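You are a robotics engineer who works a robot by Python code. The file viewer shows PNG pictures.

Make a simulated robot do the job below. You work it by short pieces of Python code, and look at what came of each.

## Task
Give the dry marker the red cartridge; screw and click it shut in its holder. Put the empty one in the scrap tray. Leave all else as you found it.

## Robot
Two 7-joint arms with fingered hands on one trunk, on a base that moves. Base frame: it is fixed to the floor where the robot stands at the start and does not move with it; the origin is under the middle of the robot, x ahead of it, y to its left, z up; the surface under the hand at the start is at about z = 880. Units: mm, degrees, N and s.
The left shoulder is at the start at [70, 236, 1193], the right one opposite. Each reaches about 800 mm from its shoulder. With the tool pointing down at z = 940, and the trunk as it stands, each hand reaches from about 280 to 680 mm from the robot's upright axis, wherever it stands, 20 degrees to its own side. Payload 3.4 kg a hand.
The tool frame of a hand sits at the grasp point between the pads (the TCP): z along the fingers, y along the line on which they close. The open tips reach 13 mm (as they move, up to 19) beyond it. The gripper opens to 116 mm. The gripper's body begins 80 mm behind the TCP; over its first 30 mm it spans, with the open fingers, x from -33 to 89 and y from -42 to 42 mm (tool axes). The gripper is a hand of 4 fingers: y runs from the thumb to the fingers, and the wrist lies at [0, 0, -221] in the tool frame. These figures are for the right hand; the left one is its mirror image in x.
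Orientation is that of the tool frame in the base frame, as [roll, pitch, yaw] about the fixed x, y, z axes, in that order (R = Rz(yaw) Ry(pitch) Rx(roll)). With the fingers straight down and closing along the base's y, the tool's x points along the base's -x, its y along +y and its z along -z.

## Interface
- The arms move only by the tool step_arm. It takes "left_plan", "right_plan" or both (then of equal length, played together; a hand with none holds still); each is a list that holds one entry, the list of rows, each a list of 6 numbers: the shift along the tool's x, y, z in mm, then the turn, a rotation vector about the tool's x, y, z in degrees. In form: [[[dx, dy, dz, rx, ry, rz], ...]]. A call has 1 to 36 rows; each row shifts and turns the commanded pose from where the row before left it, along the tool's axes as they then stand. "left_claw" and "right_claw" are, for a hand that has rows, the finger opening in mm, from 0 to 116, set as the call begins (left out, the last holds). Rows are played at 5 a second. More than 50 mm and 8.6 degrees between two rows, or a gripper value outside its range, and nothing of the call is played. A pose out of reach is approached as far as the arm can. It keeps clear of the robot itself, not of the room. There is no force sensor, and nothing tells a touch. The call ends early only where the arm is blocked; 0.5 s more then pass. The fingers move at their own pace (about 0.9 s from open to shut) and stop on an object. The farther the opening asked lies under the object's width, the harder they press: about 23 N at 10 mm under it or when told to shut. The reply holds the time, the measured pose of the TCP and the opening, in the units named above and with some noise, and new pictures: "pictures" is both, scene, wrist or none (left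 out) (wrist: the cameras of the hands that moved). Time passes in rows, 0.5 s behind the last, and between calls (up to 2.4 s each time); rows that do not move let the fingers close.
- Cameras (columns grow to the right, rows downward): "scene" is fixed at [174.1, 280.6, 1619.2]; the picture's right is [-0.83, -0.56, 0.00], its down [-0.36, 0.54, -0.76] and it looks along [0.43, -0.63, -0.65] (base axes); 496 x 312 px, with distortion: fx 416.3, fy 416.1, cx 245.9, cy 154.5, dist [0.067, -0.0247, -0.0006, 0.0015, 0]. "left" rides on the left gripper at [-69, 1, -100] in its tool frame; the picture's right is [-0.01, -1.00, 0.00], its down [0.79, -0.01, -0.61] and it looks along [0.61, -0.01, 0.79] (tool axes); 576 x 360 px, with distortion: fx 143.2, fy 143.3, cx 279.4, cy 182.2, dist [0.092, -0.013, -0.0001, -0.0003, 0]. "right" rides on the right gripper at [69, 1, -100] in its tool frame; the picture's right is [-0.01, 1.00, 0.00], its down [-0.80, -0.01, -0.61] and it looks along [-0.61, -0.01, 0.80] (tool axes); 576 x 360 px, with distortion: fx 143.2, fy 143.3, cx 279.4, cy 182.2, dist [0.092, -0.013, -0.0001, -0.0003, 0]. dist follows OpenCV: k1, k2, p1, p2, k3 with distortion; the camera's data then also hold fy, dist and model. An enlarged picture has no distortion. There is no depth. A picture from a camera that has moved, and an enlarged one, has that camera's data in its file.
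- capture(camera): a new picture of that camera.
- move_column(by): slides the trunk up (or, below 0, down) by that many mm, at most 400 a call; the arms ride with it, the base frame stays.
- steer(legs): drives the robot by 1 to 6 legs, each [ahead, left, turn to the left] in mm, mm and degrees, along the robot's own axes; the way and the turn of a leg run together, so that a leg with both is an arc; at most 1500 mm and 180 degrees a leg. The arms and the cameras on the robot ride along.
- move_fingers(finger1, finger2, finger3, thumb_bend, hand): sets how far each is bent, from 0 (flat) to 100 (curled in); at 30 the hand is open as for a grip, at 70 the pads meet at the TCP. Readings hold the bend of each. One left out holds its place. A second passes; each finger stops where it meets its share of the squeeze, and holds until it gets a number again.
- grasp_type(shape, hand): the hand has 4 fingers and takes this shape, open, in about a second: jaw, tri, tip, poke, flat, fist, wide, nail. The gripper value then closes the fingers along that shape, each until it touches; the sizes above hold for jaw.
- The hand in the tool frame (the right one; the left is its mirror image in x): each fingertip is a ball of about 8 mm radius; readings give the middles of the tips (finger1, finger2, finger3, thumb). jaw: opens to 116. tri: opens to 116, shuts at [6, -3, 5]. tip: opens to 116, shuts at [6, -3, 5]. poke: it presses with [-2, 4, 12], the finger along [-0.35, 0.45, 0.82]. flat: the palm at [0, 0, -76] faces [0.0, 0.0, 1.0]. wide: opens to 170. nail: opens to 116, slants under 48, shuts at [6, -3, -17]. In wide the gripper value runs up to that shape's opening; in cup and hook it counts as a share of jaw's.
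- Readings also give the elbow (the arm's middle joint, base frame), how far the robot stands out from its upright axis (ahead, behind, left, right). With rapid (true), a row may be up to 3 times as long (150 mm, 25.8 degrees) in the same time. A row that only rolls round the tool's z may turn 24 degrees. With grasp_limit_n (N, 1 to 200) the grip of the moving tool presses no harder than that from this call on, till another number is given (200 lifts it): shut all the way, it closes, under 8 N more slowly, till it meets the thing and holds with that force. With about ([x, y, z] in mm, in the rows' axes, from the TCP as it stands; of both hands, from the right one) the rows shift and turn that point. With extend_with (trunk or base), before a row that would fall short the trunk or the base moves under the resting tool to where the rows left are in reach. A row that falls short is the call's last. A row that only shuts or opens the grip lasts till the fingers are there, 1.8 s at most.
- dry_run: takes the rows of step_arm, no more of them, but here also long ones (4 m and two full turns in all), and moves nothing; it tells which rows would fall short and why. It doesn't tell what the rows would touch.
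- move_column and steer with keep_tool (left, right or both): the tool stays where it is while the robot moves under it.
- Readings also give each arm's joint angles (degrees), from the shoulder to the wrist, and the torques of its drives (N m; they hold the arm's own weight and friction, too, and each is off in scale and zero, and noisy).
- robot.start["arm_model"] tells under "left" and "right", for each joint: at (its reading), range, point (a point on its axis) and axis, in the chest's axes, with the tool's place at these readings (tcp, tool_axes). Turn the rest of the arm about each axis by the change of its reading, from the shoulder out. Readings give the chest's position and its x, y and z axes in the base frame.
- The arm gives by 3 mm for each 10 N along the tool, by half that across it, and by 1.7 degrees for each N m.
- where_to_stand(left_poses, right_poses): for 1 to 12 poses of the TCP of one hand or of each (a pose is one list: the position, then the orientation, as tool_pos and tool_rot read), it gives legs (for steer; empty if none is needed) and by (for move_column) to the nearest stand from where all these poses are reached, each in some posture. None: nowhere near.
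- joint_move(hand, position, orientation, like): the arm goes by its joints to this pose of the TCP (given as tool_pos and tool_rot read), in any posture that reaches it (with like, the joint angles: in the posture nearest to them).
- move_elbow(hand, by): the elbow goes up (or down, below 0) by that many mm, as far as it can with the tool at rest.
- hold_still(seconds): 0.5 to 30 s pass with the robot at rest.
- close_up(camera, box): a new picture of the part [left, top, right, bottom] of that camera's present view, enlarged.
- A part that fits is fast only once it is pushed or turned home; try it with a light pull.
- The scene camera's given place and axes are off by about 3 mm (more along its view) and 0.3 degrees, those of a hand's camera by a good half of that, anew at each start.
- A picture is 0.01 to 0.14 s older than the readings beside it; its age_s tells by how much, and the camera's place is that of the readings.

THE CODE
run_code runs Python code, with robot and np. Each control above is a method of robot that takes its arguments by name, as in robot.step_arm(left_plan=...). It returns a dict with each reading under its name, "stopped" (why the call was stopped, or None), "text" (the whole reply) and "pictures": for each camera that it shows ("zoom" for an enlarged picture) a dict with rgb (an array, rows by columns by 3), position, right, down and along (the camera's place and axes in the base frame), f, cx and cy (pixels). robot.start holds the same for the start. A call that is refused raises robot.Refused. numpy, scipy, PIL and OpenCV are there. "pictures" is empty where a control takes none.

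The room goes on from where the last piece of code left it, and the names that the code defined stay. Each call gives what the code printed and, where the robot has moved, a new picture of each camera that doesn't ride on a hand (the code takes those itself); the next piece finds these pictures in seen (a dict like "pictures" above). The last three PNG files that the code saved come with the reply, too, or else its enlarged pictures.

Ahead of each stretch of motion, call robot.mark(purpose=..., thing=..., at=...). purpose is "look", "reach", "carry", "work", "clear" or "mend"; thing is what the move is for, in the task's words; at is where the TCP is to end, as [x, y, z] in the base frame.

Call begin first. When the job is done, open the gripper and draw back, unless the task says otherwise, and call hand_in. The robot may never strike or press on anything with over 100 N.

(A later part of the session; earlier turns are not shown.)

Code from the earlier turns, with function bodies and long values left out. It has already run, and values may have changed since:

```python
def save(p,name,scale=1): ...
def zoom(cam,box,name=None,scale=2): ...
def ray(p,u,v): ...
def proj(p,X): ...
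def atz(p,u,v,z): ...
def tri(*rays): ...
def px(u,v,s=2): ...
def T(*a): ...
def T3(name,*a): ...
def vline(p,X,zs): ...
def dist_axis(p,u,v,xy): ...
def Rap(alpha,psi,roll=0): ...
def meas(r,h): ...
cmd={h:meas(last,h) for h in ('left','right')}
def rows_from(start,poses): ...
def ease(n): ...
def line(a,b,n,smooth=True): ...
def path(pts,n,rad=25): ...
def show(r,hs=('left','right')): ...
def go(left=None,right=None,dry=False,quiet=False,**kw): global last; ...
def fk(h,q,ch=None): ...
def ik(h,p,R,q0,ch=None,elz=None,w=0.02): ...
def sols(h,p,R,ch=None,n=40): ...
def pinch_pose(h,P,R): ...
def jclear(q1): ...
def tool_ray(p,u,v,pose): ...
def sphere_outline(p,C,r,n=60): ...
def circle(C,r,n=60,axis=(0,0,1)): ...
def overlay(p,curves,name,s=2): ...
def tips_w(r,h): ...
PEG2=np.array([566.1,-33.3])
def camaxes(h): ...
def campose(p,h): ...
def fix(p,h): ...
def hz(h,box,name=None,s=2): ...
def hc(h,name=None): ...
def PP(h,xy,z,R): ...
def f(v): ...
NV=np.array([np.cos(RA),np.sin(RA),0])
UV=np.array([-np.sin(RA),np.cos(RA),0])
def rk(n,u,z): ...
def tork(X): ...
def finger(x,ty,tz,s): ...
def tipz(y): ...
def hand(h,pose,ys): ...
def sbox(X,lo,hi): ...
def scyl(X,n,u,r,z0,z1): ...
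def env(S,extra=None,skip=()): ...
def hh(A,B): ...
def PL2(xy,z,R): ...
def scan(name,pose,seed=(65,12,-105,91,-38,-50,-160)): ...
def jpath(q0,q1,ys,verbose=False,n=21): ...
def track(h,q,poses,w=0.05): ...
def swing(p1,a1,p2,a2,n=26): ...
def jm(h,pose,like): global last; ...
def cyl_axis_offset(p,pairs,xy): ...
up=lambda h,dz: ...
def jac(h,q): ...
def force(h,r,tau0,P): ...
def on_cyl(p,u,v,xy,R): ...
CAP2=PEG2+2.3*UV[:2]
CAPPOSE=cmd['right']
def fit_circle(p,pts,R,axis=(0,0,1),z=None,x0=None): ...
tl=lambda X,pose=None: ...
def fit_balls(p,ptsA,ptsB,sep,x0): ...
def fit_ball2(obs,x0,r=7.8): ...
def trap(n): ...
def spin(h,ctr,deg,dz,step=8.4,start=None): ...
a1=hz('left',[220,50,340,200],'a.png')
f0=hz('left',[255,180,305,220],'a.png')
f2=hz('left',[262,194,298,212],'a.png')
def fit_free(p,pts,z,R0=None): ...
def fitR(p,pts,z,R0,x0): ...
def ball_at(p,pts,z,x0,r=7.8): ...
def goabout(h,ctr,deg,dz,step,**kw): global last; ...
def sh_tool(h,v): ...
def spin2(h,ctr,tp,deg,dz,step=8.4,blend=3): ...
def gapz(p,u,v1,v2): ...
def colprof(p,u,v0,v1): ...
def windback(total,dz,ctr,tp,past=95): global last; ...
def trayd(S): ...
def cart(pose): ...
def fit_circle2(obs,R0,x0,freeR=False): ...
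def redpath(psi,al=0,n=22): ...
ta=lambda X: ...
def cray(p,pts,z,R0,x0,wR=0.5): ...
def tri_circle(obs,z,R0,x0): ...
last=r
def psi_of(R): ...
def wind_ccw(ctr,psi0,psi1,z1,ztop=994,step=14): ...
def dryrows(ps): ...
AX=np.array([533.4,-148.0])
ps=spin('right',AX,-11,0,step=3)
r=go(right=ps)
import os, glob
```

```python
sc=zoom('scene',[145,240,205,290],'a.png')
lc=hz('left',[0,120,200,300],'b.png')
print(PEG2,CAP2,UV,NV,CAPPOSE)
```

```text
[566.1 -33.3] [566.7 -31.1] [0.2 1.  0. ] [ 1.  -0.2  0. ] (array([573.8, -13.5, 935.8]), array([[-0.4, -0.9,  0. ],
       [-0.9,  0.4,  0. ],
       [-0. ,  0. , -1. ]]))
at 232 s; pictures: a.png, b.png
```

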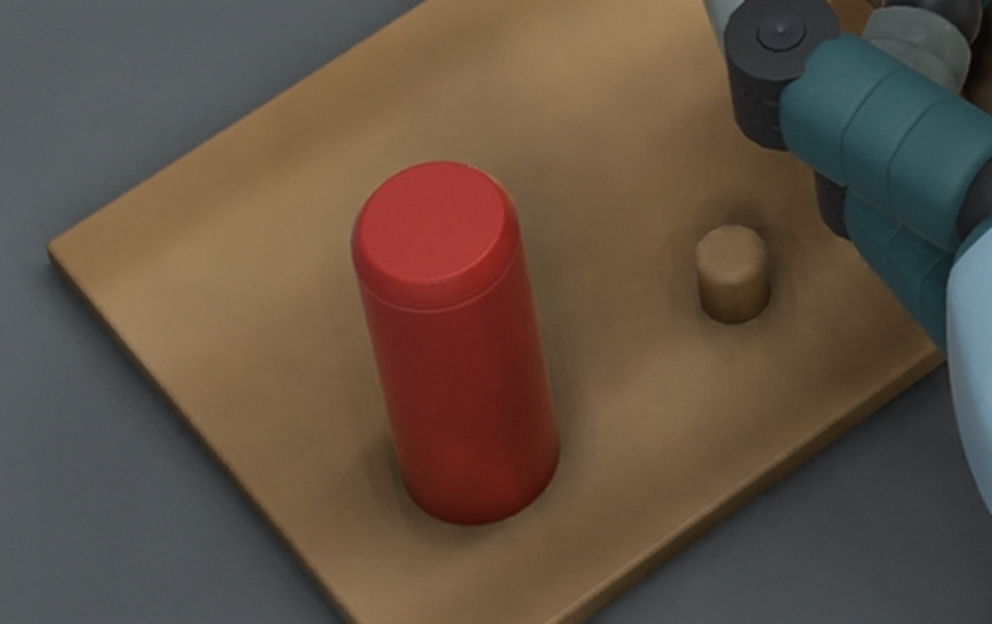

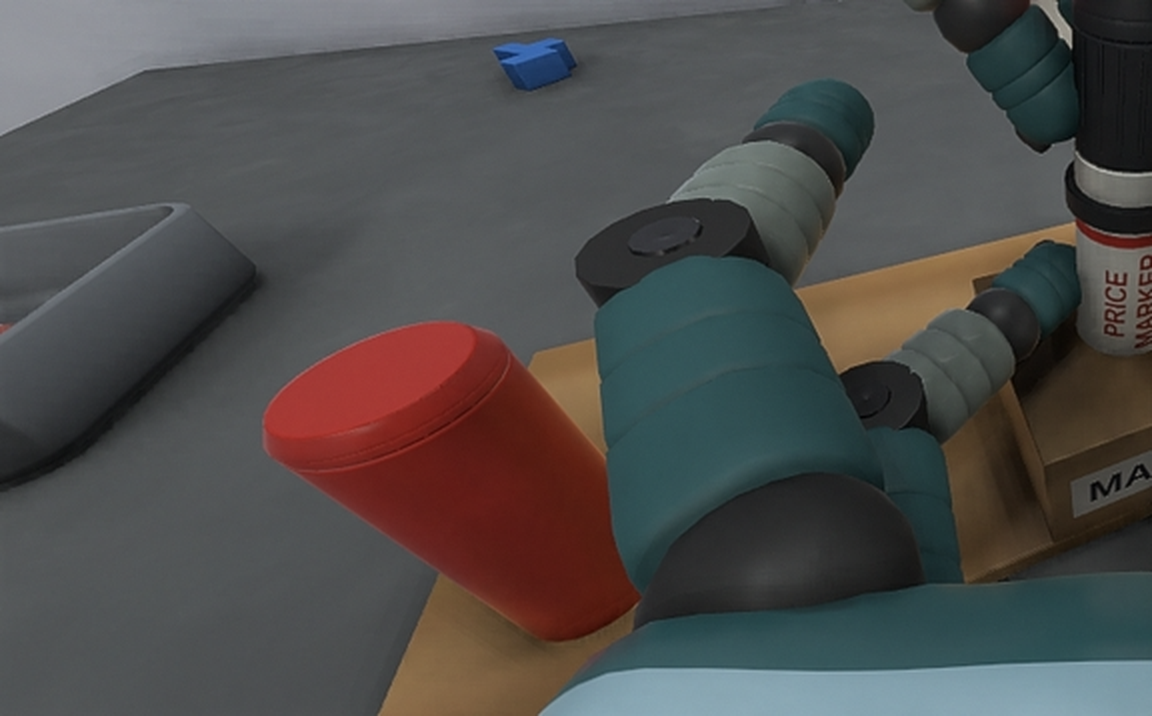

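```python
X,e=T((sc,432,222),(lc,372,378)); print('cap top',X,e)
print('scene only',atz(sc,*px(432,222),949.5), 'peg1',atz(sc,*px(731,253),897.5), rk(0,70,897.5))
c,e=fitR(sc,[(402,480),(420,506),(445,521),(475,524),(510,517),(540,496),(558,465)],885.5,13,[566,-33]); print('foot',c,e)
HL=hand('left',cmd['left'],[58,15.5,15,77])
CAPX=np.array([566.3,-33.0])
def plan_cap(psi):
    Rc_=Rap(90,psi)
    Ra=cmd['right'][1]
    w1=PP('right',AX,1002,Rap(90,-30)); w2=PP('right',AX,1040,Rap(90,-10)); w3=PP('right',CAPX+[-3,-15],1035,Rap(90,psi-12)); w4=PP('right',CAPX,990,Rc_); w5=PP('right',CAPX,965,Rc_)
    return path([cmd['right'],w1,w2,w3,w4,w5],26,rad=18)
mk=tork(np.array([[533,-147.5,0.]]))[0]
for psi in (40,50,68,80):
    ps=plan_cap(psi); gp=PP('right',CAPX,931,Rap(90,psi))
    print(psi,'path',min(hh(hand('right',q,[28]*4),HL) for q in ps),'at grip',hh(hand('right',gp,[28]*4),HL),min(env(hand('right',gp,[28]*4)).values()),
          'marker',[env(hand('right',q,[28]*4),extra=dict(mk=(mk[0],mk[1],11,900,1017)))['mk'] for q in ps][:14])
```

```text
cap top [563.5 -35.1 948.4] [0.51, 0.51]
scene only [562.4 -34.2 949.5] peg1 [547.9 -81.5 897.5] [553.5 -81.8 897.5]
foot [563.  -35.4] 0.19
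40 path 14.9 at grip 20.1 31.3 marker [7.8, 7.9, 8.0, 8.1, 8.2, 8.2, 8.2, 8.5, 11.6, 15.9, 15.2, 13.2, 12.6, 15.0]
50 path 15.0 at grip 29.0 31.2 marker [7.8, 7.9, 8.0, 8.1, 8.2, 8.2, 8.2, 9.9, 15.2, 16.4, 13.8, 13.0, 12.8, 16.9]
68 path 15.3 at grip 30.4 31.1 marker [7.9, 7.9, 8.1, 8.2, 8.2, 8.2, 9.3, 14.7, 17.2, 14.4, 13.1, 12.7, 14.3, 20.1]
80 path 15.5 at grip 21.9 31.1 marker [7.9, 8.0, 8.1, 8.2, 8.2, 8.2, 11.4, 17.1, 16.2, 13.7, 13.0, 12.9, 15.6, 22.1]
at 232 s; pictures: none, as the robot has not moved
```

```python
CAPX=np.array([565.5,-33.3]); Rcap=Rap(90,56)
ps=[cmd['right']]+plan_cap(56)
go(right=ps,dry=True)
robot.mark(purpose='reach',thing='cap',at=[float(x) for x in PP('right',CAPX,931,Rcap)[0]])
r=go(right=ps,right_claw=40)
b=hz('right',[225,105,335,184],'r1.png')
a=hz('left',[230,70,330,200],'l1.png')
print(b['tool'])
```

```text
right_plan 27 max step 14.5 5.5
every row is in reach
right fingertips at the last pose, as now bent (base frame): [[554.0, -25.0, 962.0], [584.0, 1.0, 962.0], [592.0, -5.0, 962.0], [579.0, -40.0, 963.0]]
t 239.1 stopped None
right [576.6 -18.1 965.2] [179.6, 0.1, -124.0] err [ 0.5 -0.6 -4.3] [0.3 0.3 0. ] gap 39.2 bend [56.0, 56.0, 56.0, 57.0]
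   tips [[18.3, 28.5, 5.1], [-19.1, 28.5, 5.3], [-18.9, -28.1, 5.1], [18.9, -28.7, 5.3]]
   q [100.3, 0.0, -113.2, 48.9, -66.6, 79.8, 78.7] tq [13.84, 0.49, 3.48, -2.5, -0.18, -0.16, -0.03] elb [339.0, -211.5, 1233.3]
(array([576.2, -17.6, 966.5]), array([[-0.6, -0.8, -0. ],
       [-0.8,  0.6,  0. ],
       [-0. ,  0. , -1. ]]))
at 239 s; pictures: scene, r1.png, l1.png
```

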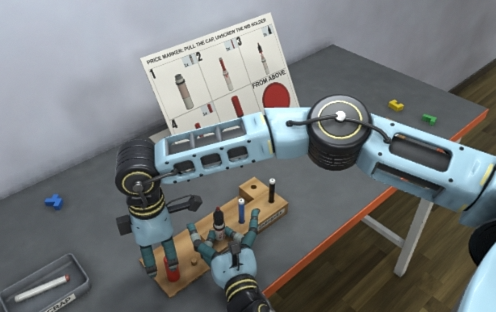

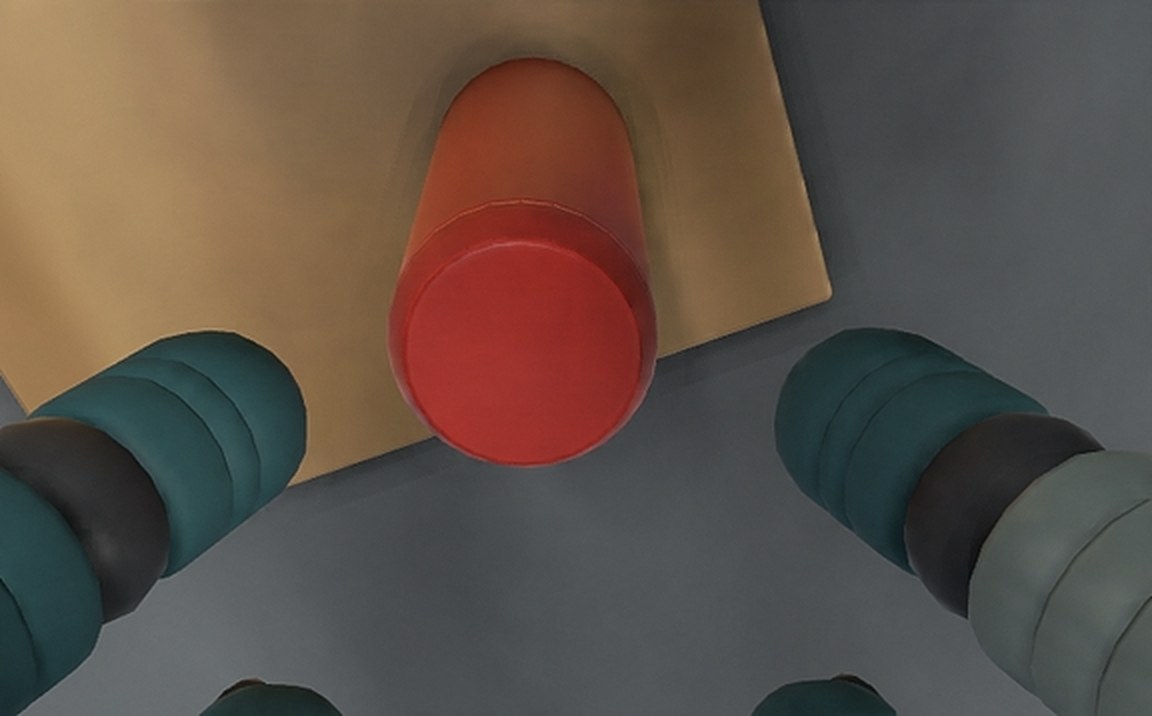

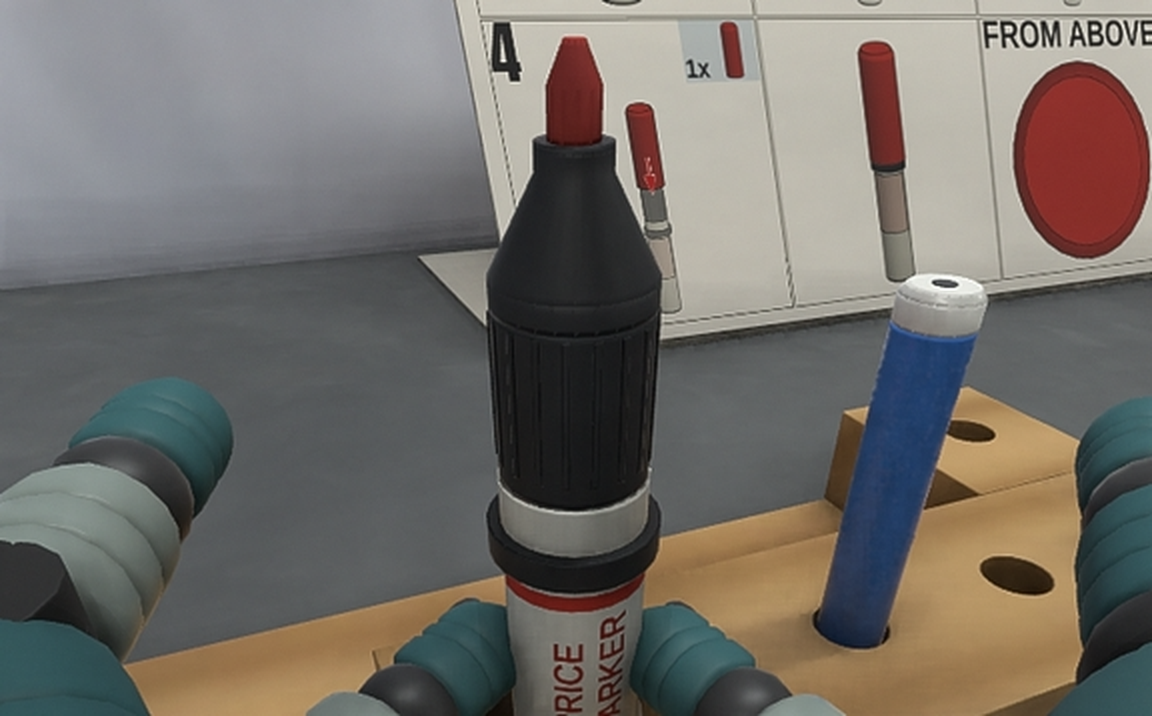

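```python
top=[(407,355),(425,292),(470,252),(520,241),(575,252),(620,292),(641,355),(625,412),(580,451),(525,463),(465,449),(422,408)]
foot=[(444,120),(460,88),(495,64),(532,57),(572,65),(605,90),(626,122)]
for z in (947,948.5,950):
    rr=cray(b,top,z,11,[565,-33],wR=0); print('top',z,rr[1],rr[2],tl(np.r_[rr[1][:2],z],b['tool']))
for z in (884,885.5,887):
    rr=cray(b,foot,z,13,[565,-33],wR=0.3); print('foot',z,rr[1],rr[2],tl(np.r_[rr[1][:2],z],b['tool']))
X,e=tri(cray(b,top,949,11,[565,-33],wR=0)[0],ray(lc,*px(372,378))); print(X,e,tl(X,b['tool']))
X,e=tri(cray(b,top,949,11,[565,-33],wR=0)[0],ray(sc,*px(432,222))); print(X,e,tl(X,b['tool']))
```

```text
top 947 [567.2 -34.   11.3] 0.12 [18.7 -1.8 19.4]
top 948.5 [566.8 -34.5  11.2] 0.12 [19.4 -1.8 17.9]
top 950 [566.4 -35.   11.1] 0.12 [20.  -1.7 16.4]
foot 884 [566.8 -34.8  13.1] 0.2 [19.6 -2.2 82.4]
foot 885.5 [566.5 -35.1  13. ] 0.2 [20.  -2.1 80.9]
foot 887 [566.3 -35.4  12.9] 0.19 [20.4 -2.1 79.4]
[567.3 -33.9 946.6] [0.01, 0.01] [18.5 -1.8 19.9]
[565.5 -34.9 947.3] [1.69, 1.69] [20.4 -0.9 19.1]
at 239 s; pictures: none, as the robot has not moved
```

```python
G1=sh_tool('right',[0.6,-1.7,8]); G=sh_tool('right',[0.6,-1.7,32])
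r=go(right=path([cmd['right'],G1,G],8,rad=5),quiet=True)
r=go(right=[G]*7,right_claw=0)
b=hz('right',[225,105,335,184],'r1.png')
tR2=np.array(r['right_joint torques'])
```

```text
t 243.9 stopped None
right [576.8 -17.6 934.1] [179.6, 0.1, -124.0] err [-0.4  1.4 -3.4] [0.3 0.3 0. ] gap 12.4 bend [62.0, 72.0, 72.0, 65.0]
   tips [[18.5, 19.5, 4.2], [-19.4, 5.1, 3.8], [-18.8, -4.9, 2.8], [18.9, -13.9, 3.4]]
   q [96.9, -0.6, -114.3, 47.8, -67.9, 77.0, 78.4] tq [14.3, 0.6, 3.64, -2.51, -0.13, -0.04, -0.06] elb [341.5, -206.4, 1213.6]
at 244 s; pictures: scene, r1.png
```

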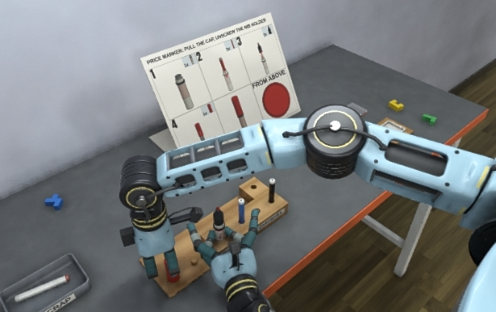

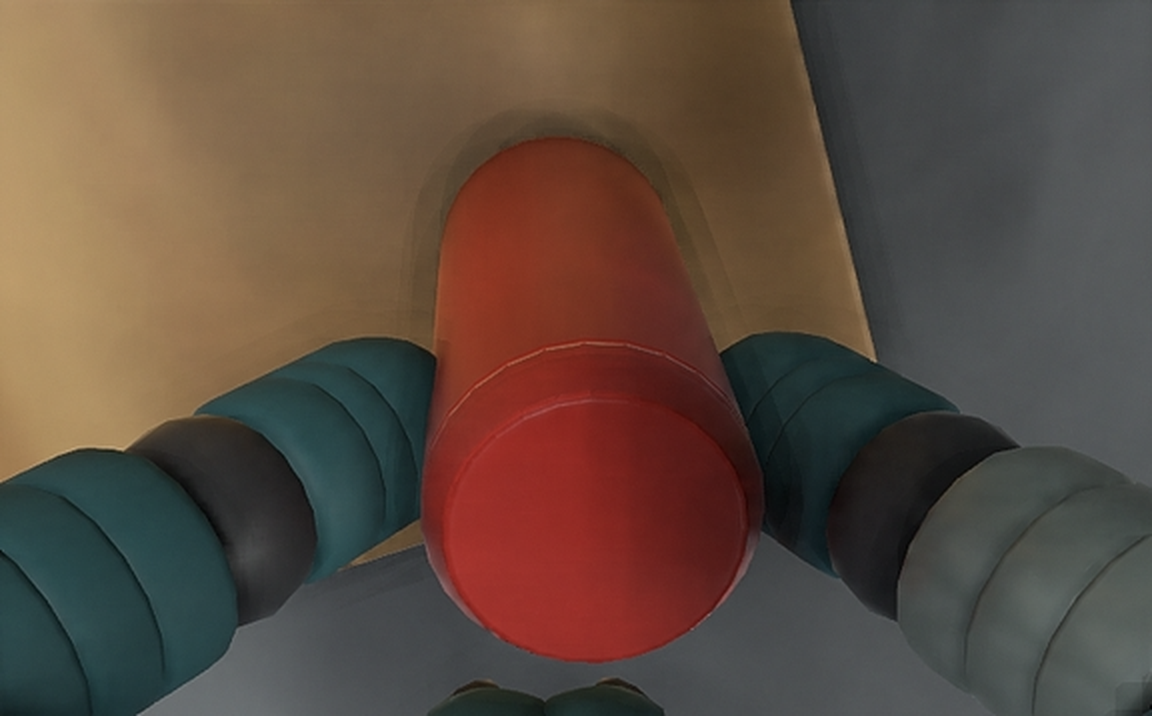

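```python
NT=np.array([532.3,-146.5])
off=Rcap@np.array([19,2.0,4.5])
H=(np.r_[NT,1078]-off,Rcap)
w1=up('right',105); w2=(np.r_[(cmd['right'][0][:2]*0.55+H[0][:2]*0.45),1090],Rcap)
ps=path([cmd['right'],w1,w2,H],22,rad=30)
def capS(q):
    return np.array([np.r_[q[0]+q[1]@np.array([19,2,z]),13.5] for z in (0,12,25,38)])
print([round(hh(capS(q),HL),0) for q in ps], [env(capS(q),extra=dict(mk=(mk[0],mk[1],11,900,1017)))['mk'] for q in ps][-8:])
go(right=ps,dry=True)
robot.mark(purpose='carry',thing='cap',at=[float(x) for x in H[0]+np.array([0,0,-75])])
r=go(right=ps)
b=hz('right',[225,85,335,184],'r1.png')
a=hz('left',[215,10,345,140],'l1.png')
s=zoom('scene',[185,165,255,235],'s1.png')
```

```text
[28.0, 26.0, 24.0, 22.0, 22.0, 22.0, 22.0, 23.0, 25.0, 29.0, 33.0, 38.0, 44.0, 50.0, 55.0, 59.0, 62.0, 64.0, 67.0, 70.0, 73.0, 74.0] [44.5, 36.1, 28.1, 21.2, 16.8, 15.1, 14.4, 14.0]
right_plan 22 max step 14.7 0.0
every row is in reach
right fingertips at the last pose, as now bent (base frame): [[518.0, -136.0, 1075.0], [551.0, -113.0, 1075.0], [560.0, -118.0, 1076.0], [546.0, -155.0, 1076.0]]
t 248.8 stopped None
right [ 543.9 -131.7 1080.5] [179.6, 0.2, -124.0] err [-0.7  0.2 -2. ] [0.4 0.2 0. ] gap 11.8 bend [62.0, 72.0, 72.0, 65.0]
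   tips [[18.5, 19.5, 4.2], [-19.4, 5.1, 3.8], [-18.8, -4.9, 2.8], [18.9, -14.1, 4.8]]
   q [117.3, 24.5, -112.4, 74.3, -63.3, 87.3, 78.4] tq [12.93, 0.47, 4.84, -2.85, -0.1, 0.0, -0.08] elb [305.4, -324.8, 1302.0]
at 249 s; pictures: scene, r1.png, l1.png, s1.png
```

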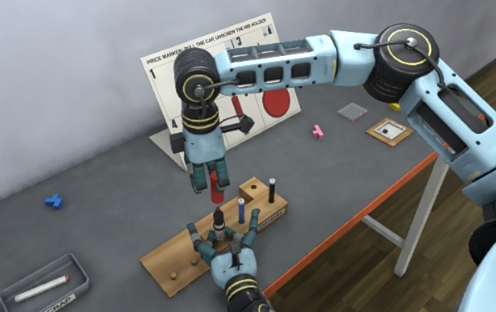

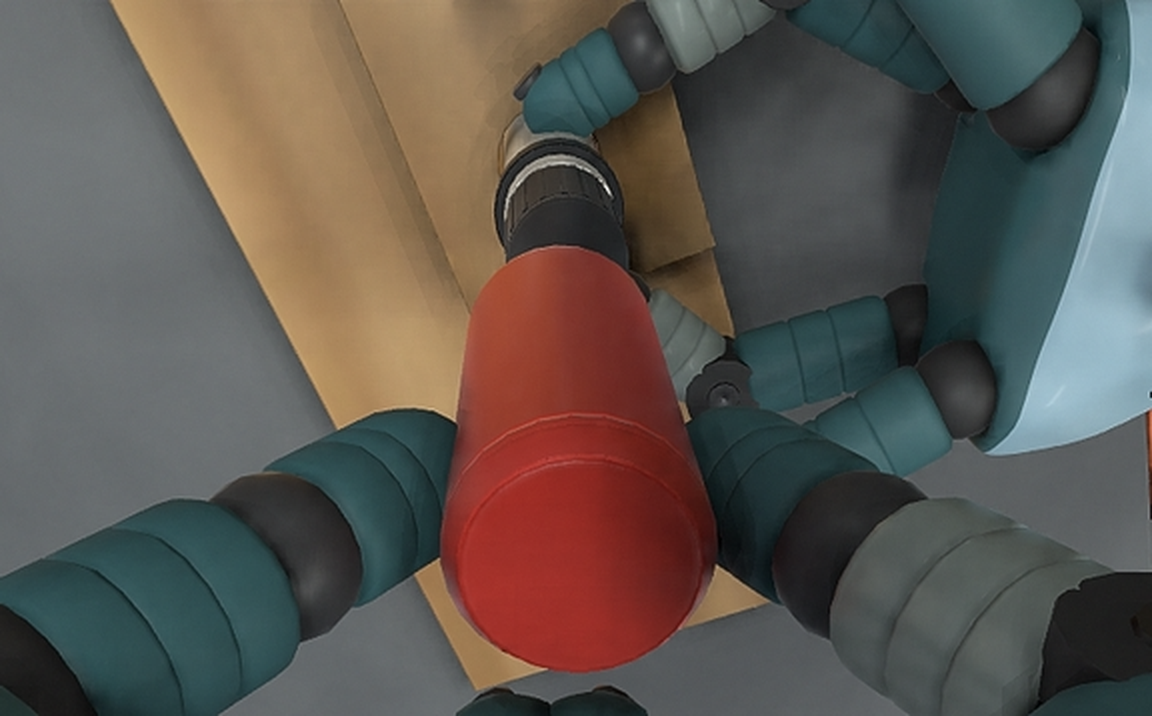

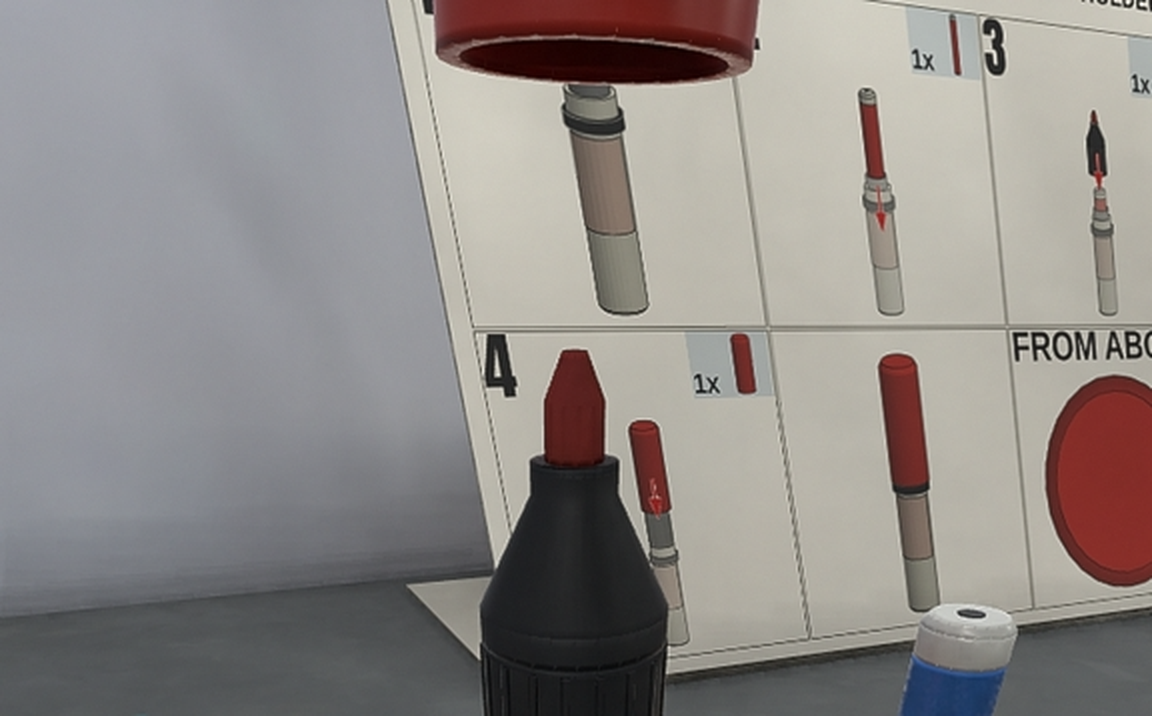

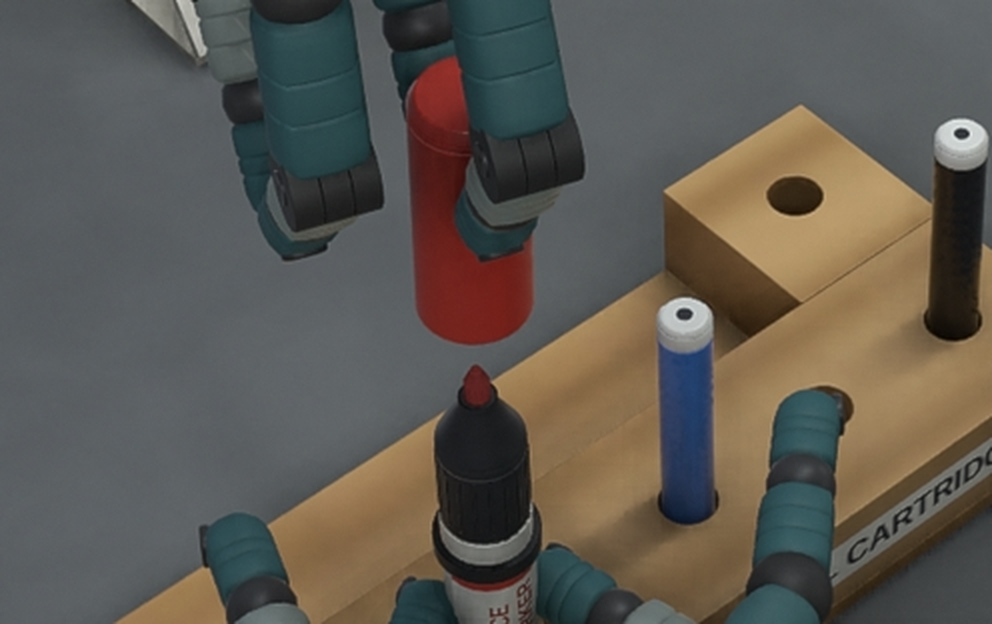

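```python
Tb=b['tool']
topp=[(457,565),(475,503),(520,470),(578,458),(635,470),(680,506),(702,565),(685,622),(640,659),(580,672),(520,659),(474,620)]
bot=[(471,308),(487,275),(520,252),(562,245),(600,254),(630,275),(650,306)]
ct,e=fit_circle(b,topp,11.2,x0=[532,-146,1094]); print('cap top',ct,tl(ct,Tb),e)
cb,e=fit_circle(b,bot,13.0,x0=[532,-146,1030]); print('cap bottom',cb,tl(cb,Tb),e)
rg,e=fit_circle(b,[(494,210),(500,178),(522,150),(558,139),(595,150),(617,178),(624,212)],12.9,x0=[533,-147,953]); print('ring',rg,tl(rg,Tb),e)
gr,e=fit_circle(b,[(513,222),(535,202),(565,195),(595,203),(617,224)],10.6,x0=[533,-147,985]); print('groove',gr,tl(gr,Tb),e)
# left camera
for nm,(u,v) in dict(capbottom=(594,57),tip=(574,350),collar=(574.5,460),conefoot=(574.5,605)).items():
    print(nm,dist_axis(a,u,v,[532.5,-146.5]))
Xc,e=tri(cray(b,bot,1031,13,[532,-146])[0],ray(a,*px(594,57))); print('cap bottom tri',Xc,e,tl(Xc,Tb))
Xg,e=tri(cray(b,[(513,222),(535,202),(565,195),(595,203),(617,224)],985,10.6,[532,-146],wR=3)[0],ray(a,*px(574,650))); print('groove tri',Xg,e,tl(Xg,Tb))
print('scene tip',T((s,477,367),(a,574,350)),'scene capbottom',tri(cray(s,[(416,305),(428,328),(450,341),(478,344),(505,337),(525,321),(535,296)],1031,13,[532,-146])[0],ray(a,*px(594,57))))
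```

```text
cap top [ 531.5 -147.1 1098. ] [ 20.7   3.4 -18.2] 0.26
cap bottom [ 533.3 -148.1 1037.3] [20.7  1.2 42.5] 0.21
ring [ 534.9 -146.9  954. ] [ 18.9   0.2 125.8] 0.09
groove [ 533.2 -147.4  996. ] [20.2  1.5 83.7] 0.03
capbottom (0.49, 1030.3)
tip (1.89, 1011.0)
collar (1.74, 1002.0)
conefoot (1.58, 988.1)
cap bottom tri [ 534.2 -146.8 1030.7] [0.39, 0.39] [19.   1.1 49.1]
groove tri [ 534.4 -145.4  983.1] [0.47, 0.47] [17.9  1.5 96.7]
scene tip (array([ 530.7, -145.1, 1011.5]), [1.97, 1.97]) scene capbottom (array([ 531.6, -147.4, 1030.6]), [1.77, 1.77])
at 249 s; pictures: none, as the robot has not moved
```

```python
tR3=np.array(last['right_joint torques']); HOV=cmd['right']
ps=path([cmd['right'],sh_tool('right',[-1.2,0.9,22]),sh_tool('right',[-1.2,0.5,43]),sh_tool('right',[-1.2,-0.6,69])],15,rad=8)
r=go(right=ps)
Pn=cmd['right'][0]+cmd['right'][1]@np.array([19,2.5,4.5]); print('F',force('right',last,tR3,Pn))
print(r['left_fingertips'],r['left_joint torques'])
b=hz('right',[225,105,335,184],'r1.png')
a=hz('left',[245,125,325,185],'l1.png')
s=zoom('scene',[190,180,250,245],'s1.png')
```

```text
t 252.0 stopped None
right [ 546.6 -130.5 1010.4] [179.6, 0.1, -124.0] err [ 0.8  0.7 -3.1] [0.3 0.3 0. ] gap 11.7 bend [62.0, 72.0, 72.0, 65.0]
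   tips [[18.3, 19.4, 3.7], [-19.4, 5.1, 3.8], [-18.8, -4.9, 2.8], [18.9, -14.1, 4.8]]
   q [111.3, 25.3, -114.9, 77.6, -67.4, 79.7, 80.1] tq [12.75, -0.21, 4.89, -2.29, -0.2, -0.16, -0.01] elb [310.4, -329.8, 1276.7]
F [ 0.5  0.5 -0.8]
[[-19.5, 57.9, 6.3], [19.2, 16.2, 4.3], [19.0, -14.3, 3.5], [-18.7, -76.9, 0.1]] [9.8, 0.73, 3.75, -1.45, -0.43, -0.67, 0.02]
at 252 s; pictures: scene, r1.png, l1.png, s1.png
```

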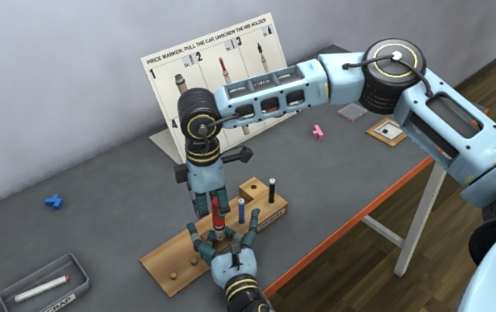

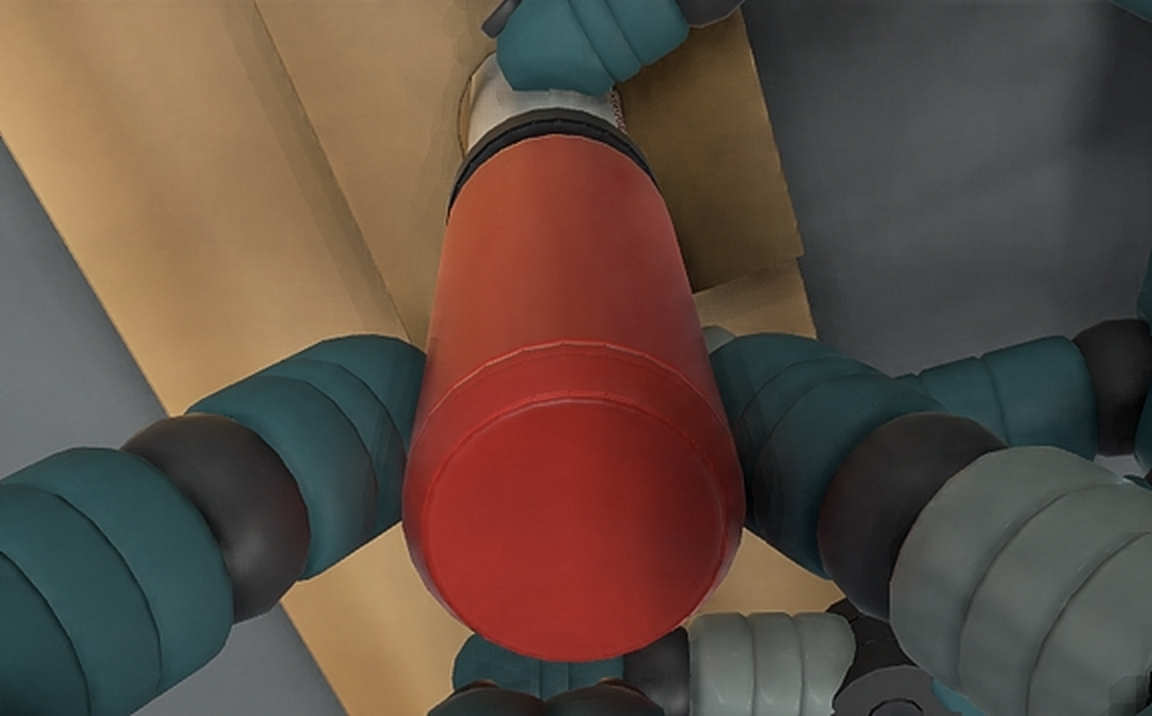

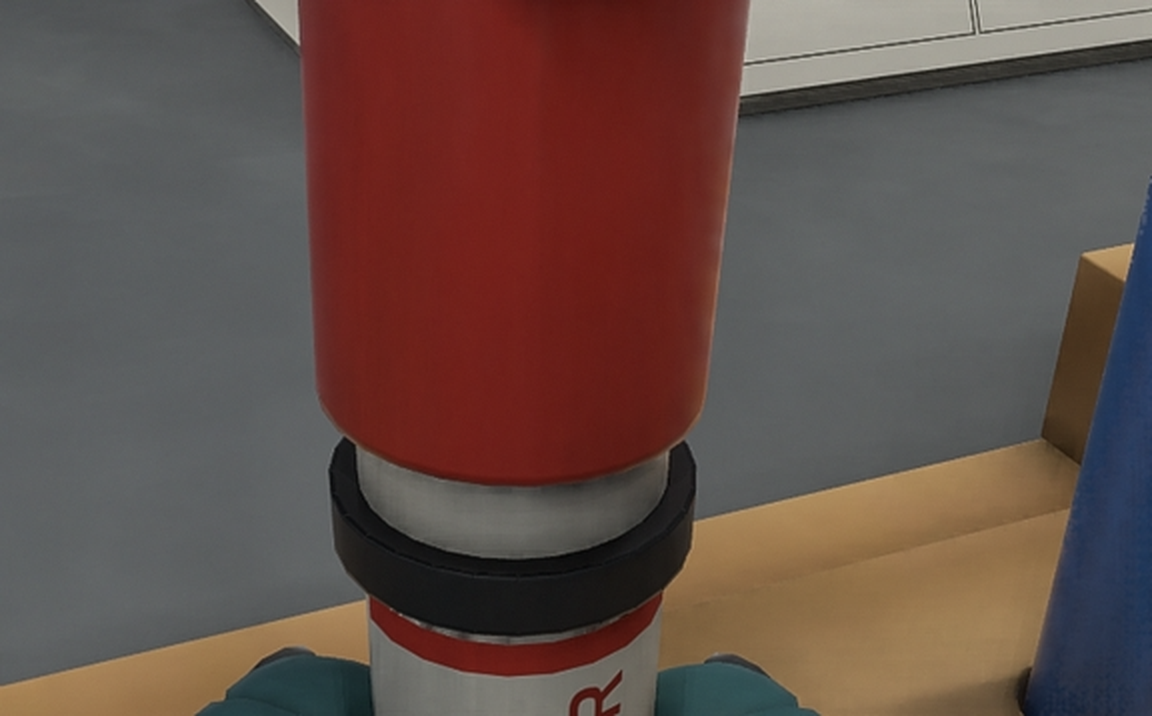

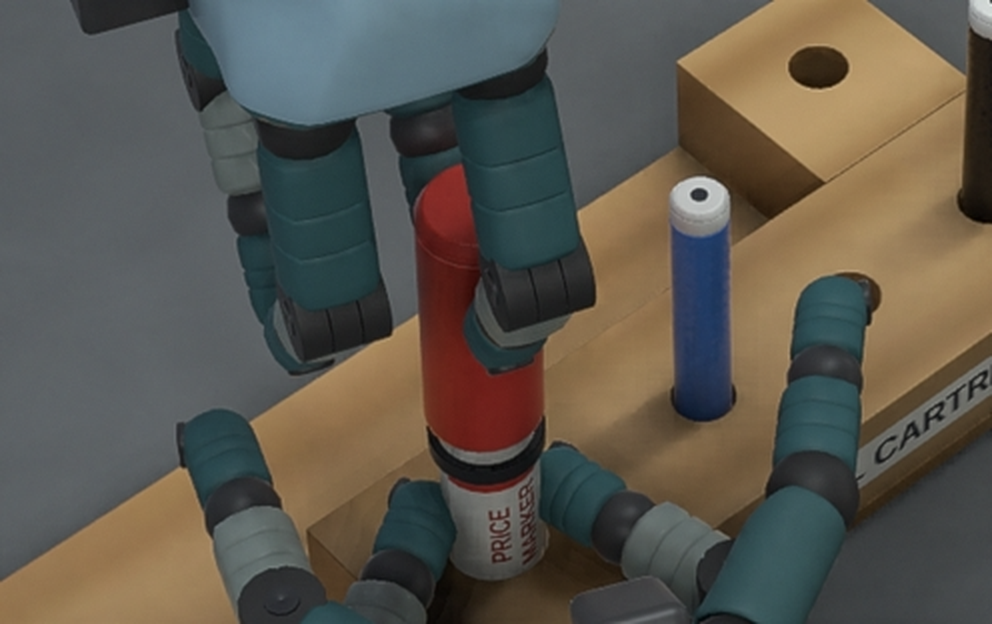

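```python
tR4=np.array(last['right_joint torques']); PRE=cmd['right']
G=sh_tool('right',[1.0,-0.6,13.0])
robot.mark(purpose='work',thing='cap',at=[float(x) for x in G[0]])
r=go(right=line(cmd['right'],G,7))
Pn=cmd['right'][0]+cmd['right'][1]@np.array([19,2.5,4.5]); print('F',force('right',last,tR4,Pn))
print(r['left_fingertips'],r['left_joint torques'])
b=hz('right',[225,105,335,184],'r1.png')
a=hz('left',[245,125,325,185],'l1.png')
s=zoom('scene',[190,180,250,245],'s1.png')
```

```text
t 253.6 stopped None
right [ 545.3 -130.8 1002.8] [179.9, 0.0, -124.0] err [-0.4  1.6  2.3] [0.1 0.1 0. ] gap 12.3 bend [63.0, 72.0, 72.0, 65.0]
   tips [[18.3, 19.4, 3.7], [-19.4, 5.1, 3.8], [-18.8, -4.9, 2.8], [19.4, -15.0, 4.4]]
   q [110.5, 25.4, -115.3, 77.9, -68.1, 78.9, 80.3] tq [7.1, -0.78, 1.54, -1.24, -0.09, -0.04, -0.02] elb [316.1, -331.7, 1270.8]
F [ -1.1  -0.8 -11.2]
[[-19.5, 57.9, 6.3], [19.2, 16.2, 4.3], [19.1, -13.8, 3.8], [-18.7, -76.9, 0.1]] [10.08, 0.84, 3.55, -2.27, -0.5, -1.01, 0.08]
at 254 s; pictures: scene, r1.png, l1.png, s1.png
```

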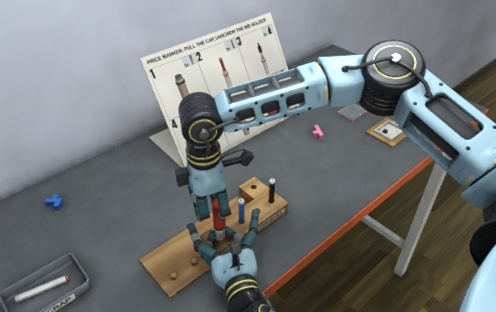

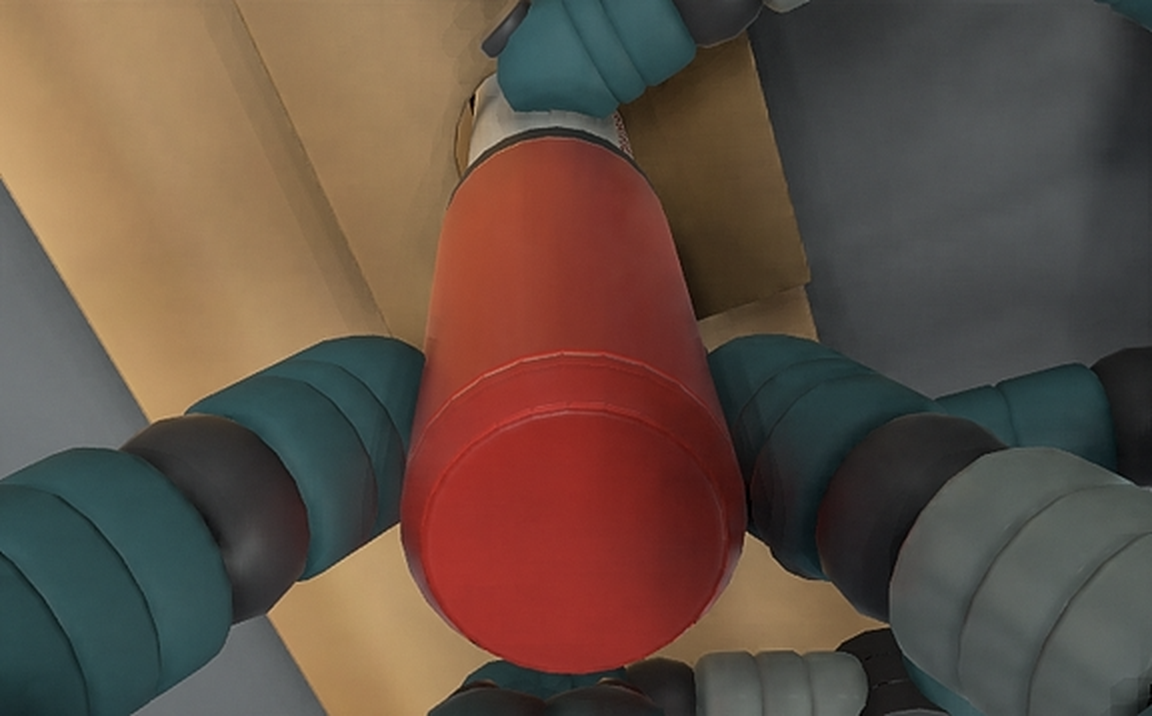

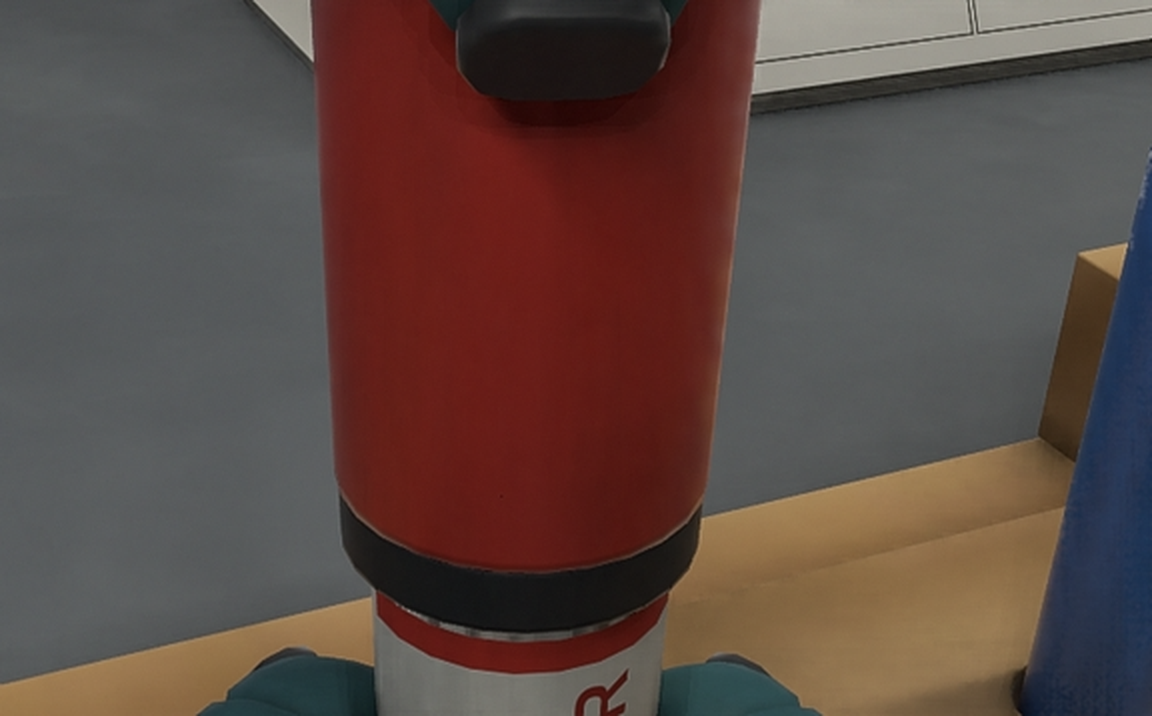

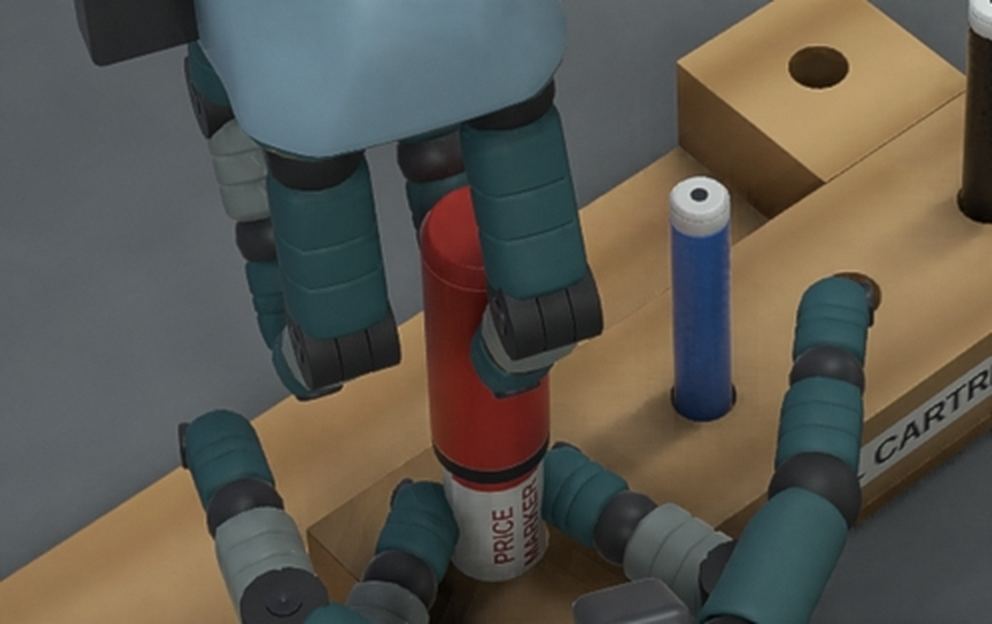

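```python
a_press=a; PRESS=cmd['right']
G=up('right',8.5)
robot.mark(purpose='work',thing='cap',at=[float(x) for x in G[0]])
r=go(right=line(cmd['right'],G,5))
Pn=cmd['right'][0]+cmd['right'][1]@np.array([19,2.5,4.5]); print('F',force('right',last,tR4,Pn))
print(r['left_tool_pos'],r['left_fingertips'],r['left_joint torques'])
b=hz('right',[225,105,335,184],'r1.png')
a=hz('left',[245,125,325,185],'l1.png')
a3=hz('left',[245,170,325,230],'l2.png')
```

```text
t 254.9 stopped None
right [ 546.2 -132.6 1004. ] [179.8, 0.0, -124.0] err [ 0.5 -0.2 -5. ] [0.1 0.2 0. ] gap 11.7 bend [63.0, 72.0, 72.0, 65.0]
   tips [[18.3, 19.4, 3.7], [-19.4, 5.1, 3.8], [-18.8, -4.9, 2.8], [19.4, -15.0, 4.4]]
   q [110.8, 25.4, -115.1, 77.9, -68.0, 79.2, 80.3] tq [14.09, -0.16, 5.57, -3.01, -0.09, 0.19, -0.07] elb [317.0, -329.1, 1273.0]
F [-1.  -0.6  3.6]
[531.3, -146.0, 949.3] [[-19.5, 57.9, 6.3], [18.9, 14.9, 4.1], [19.1, -13.8, 3.8], [-18.7, -76.9, 0.1]] [9.61, 2.41, 2.92, -1.91, 0.07, -0.67, 0.01]
at 255 s; pictures: scene, r1.png, l1.png, l2.png
```

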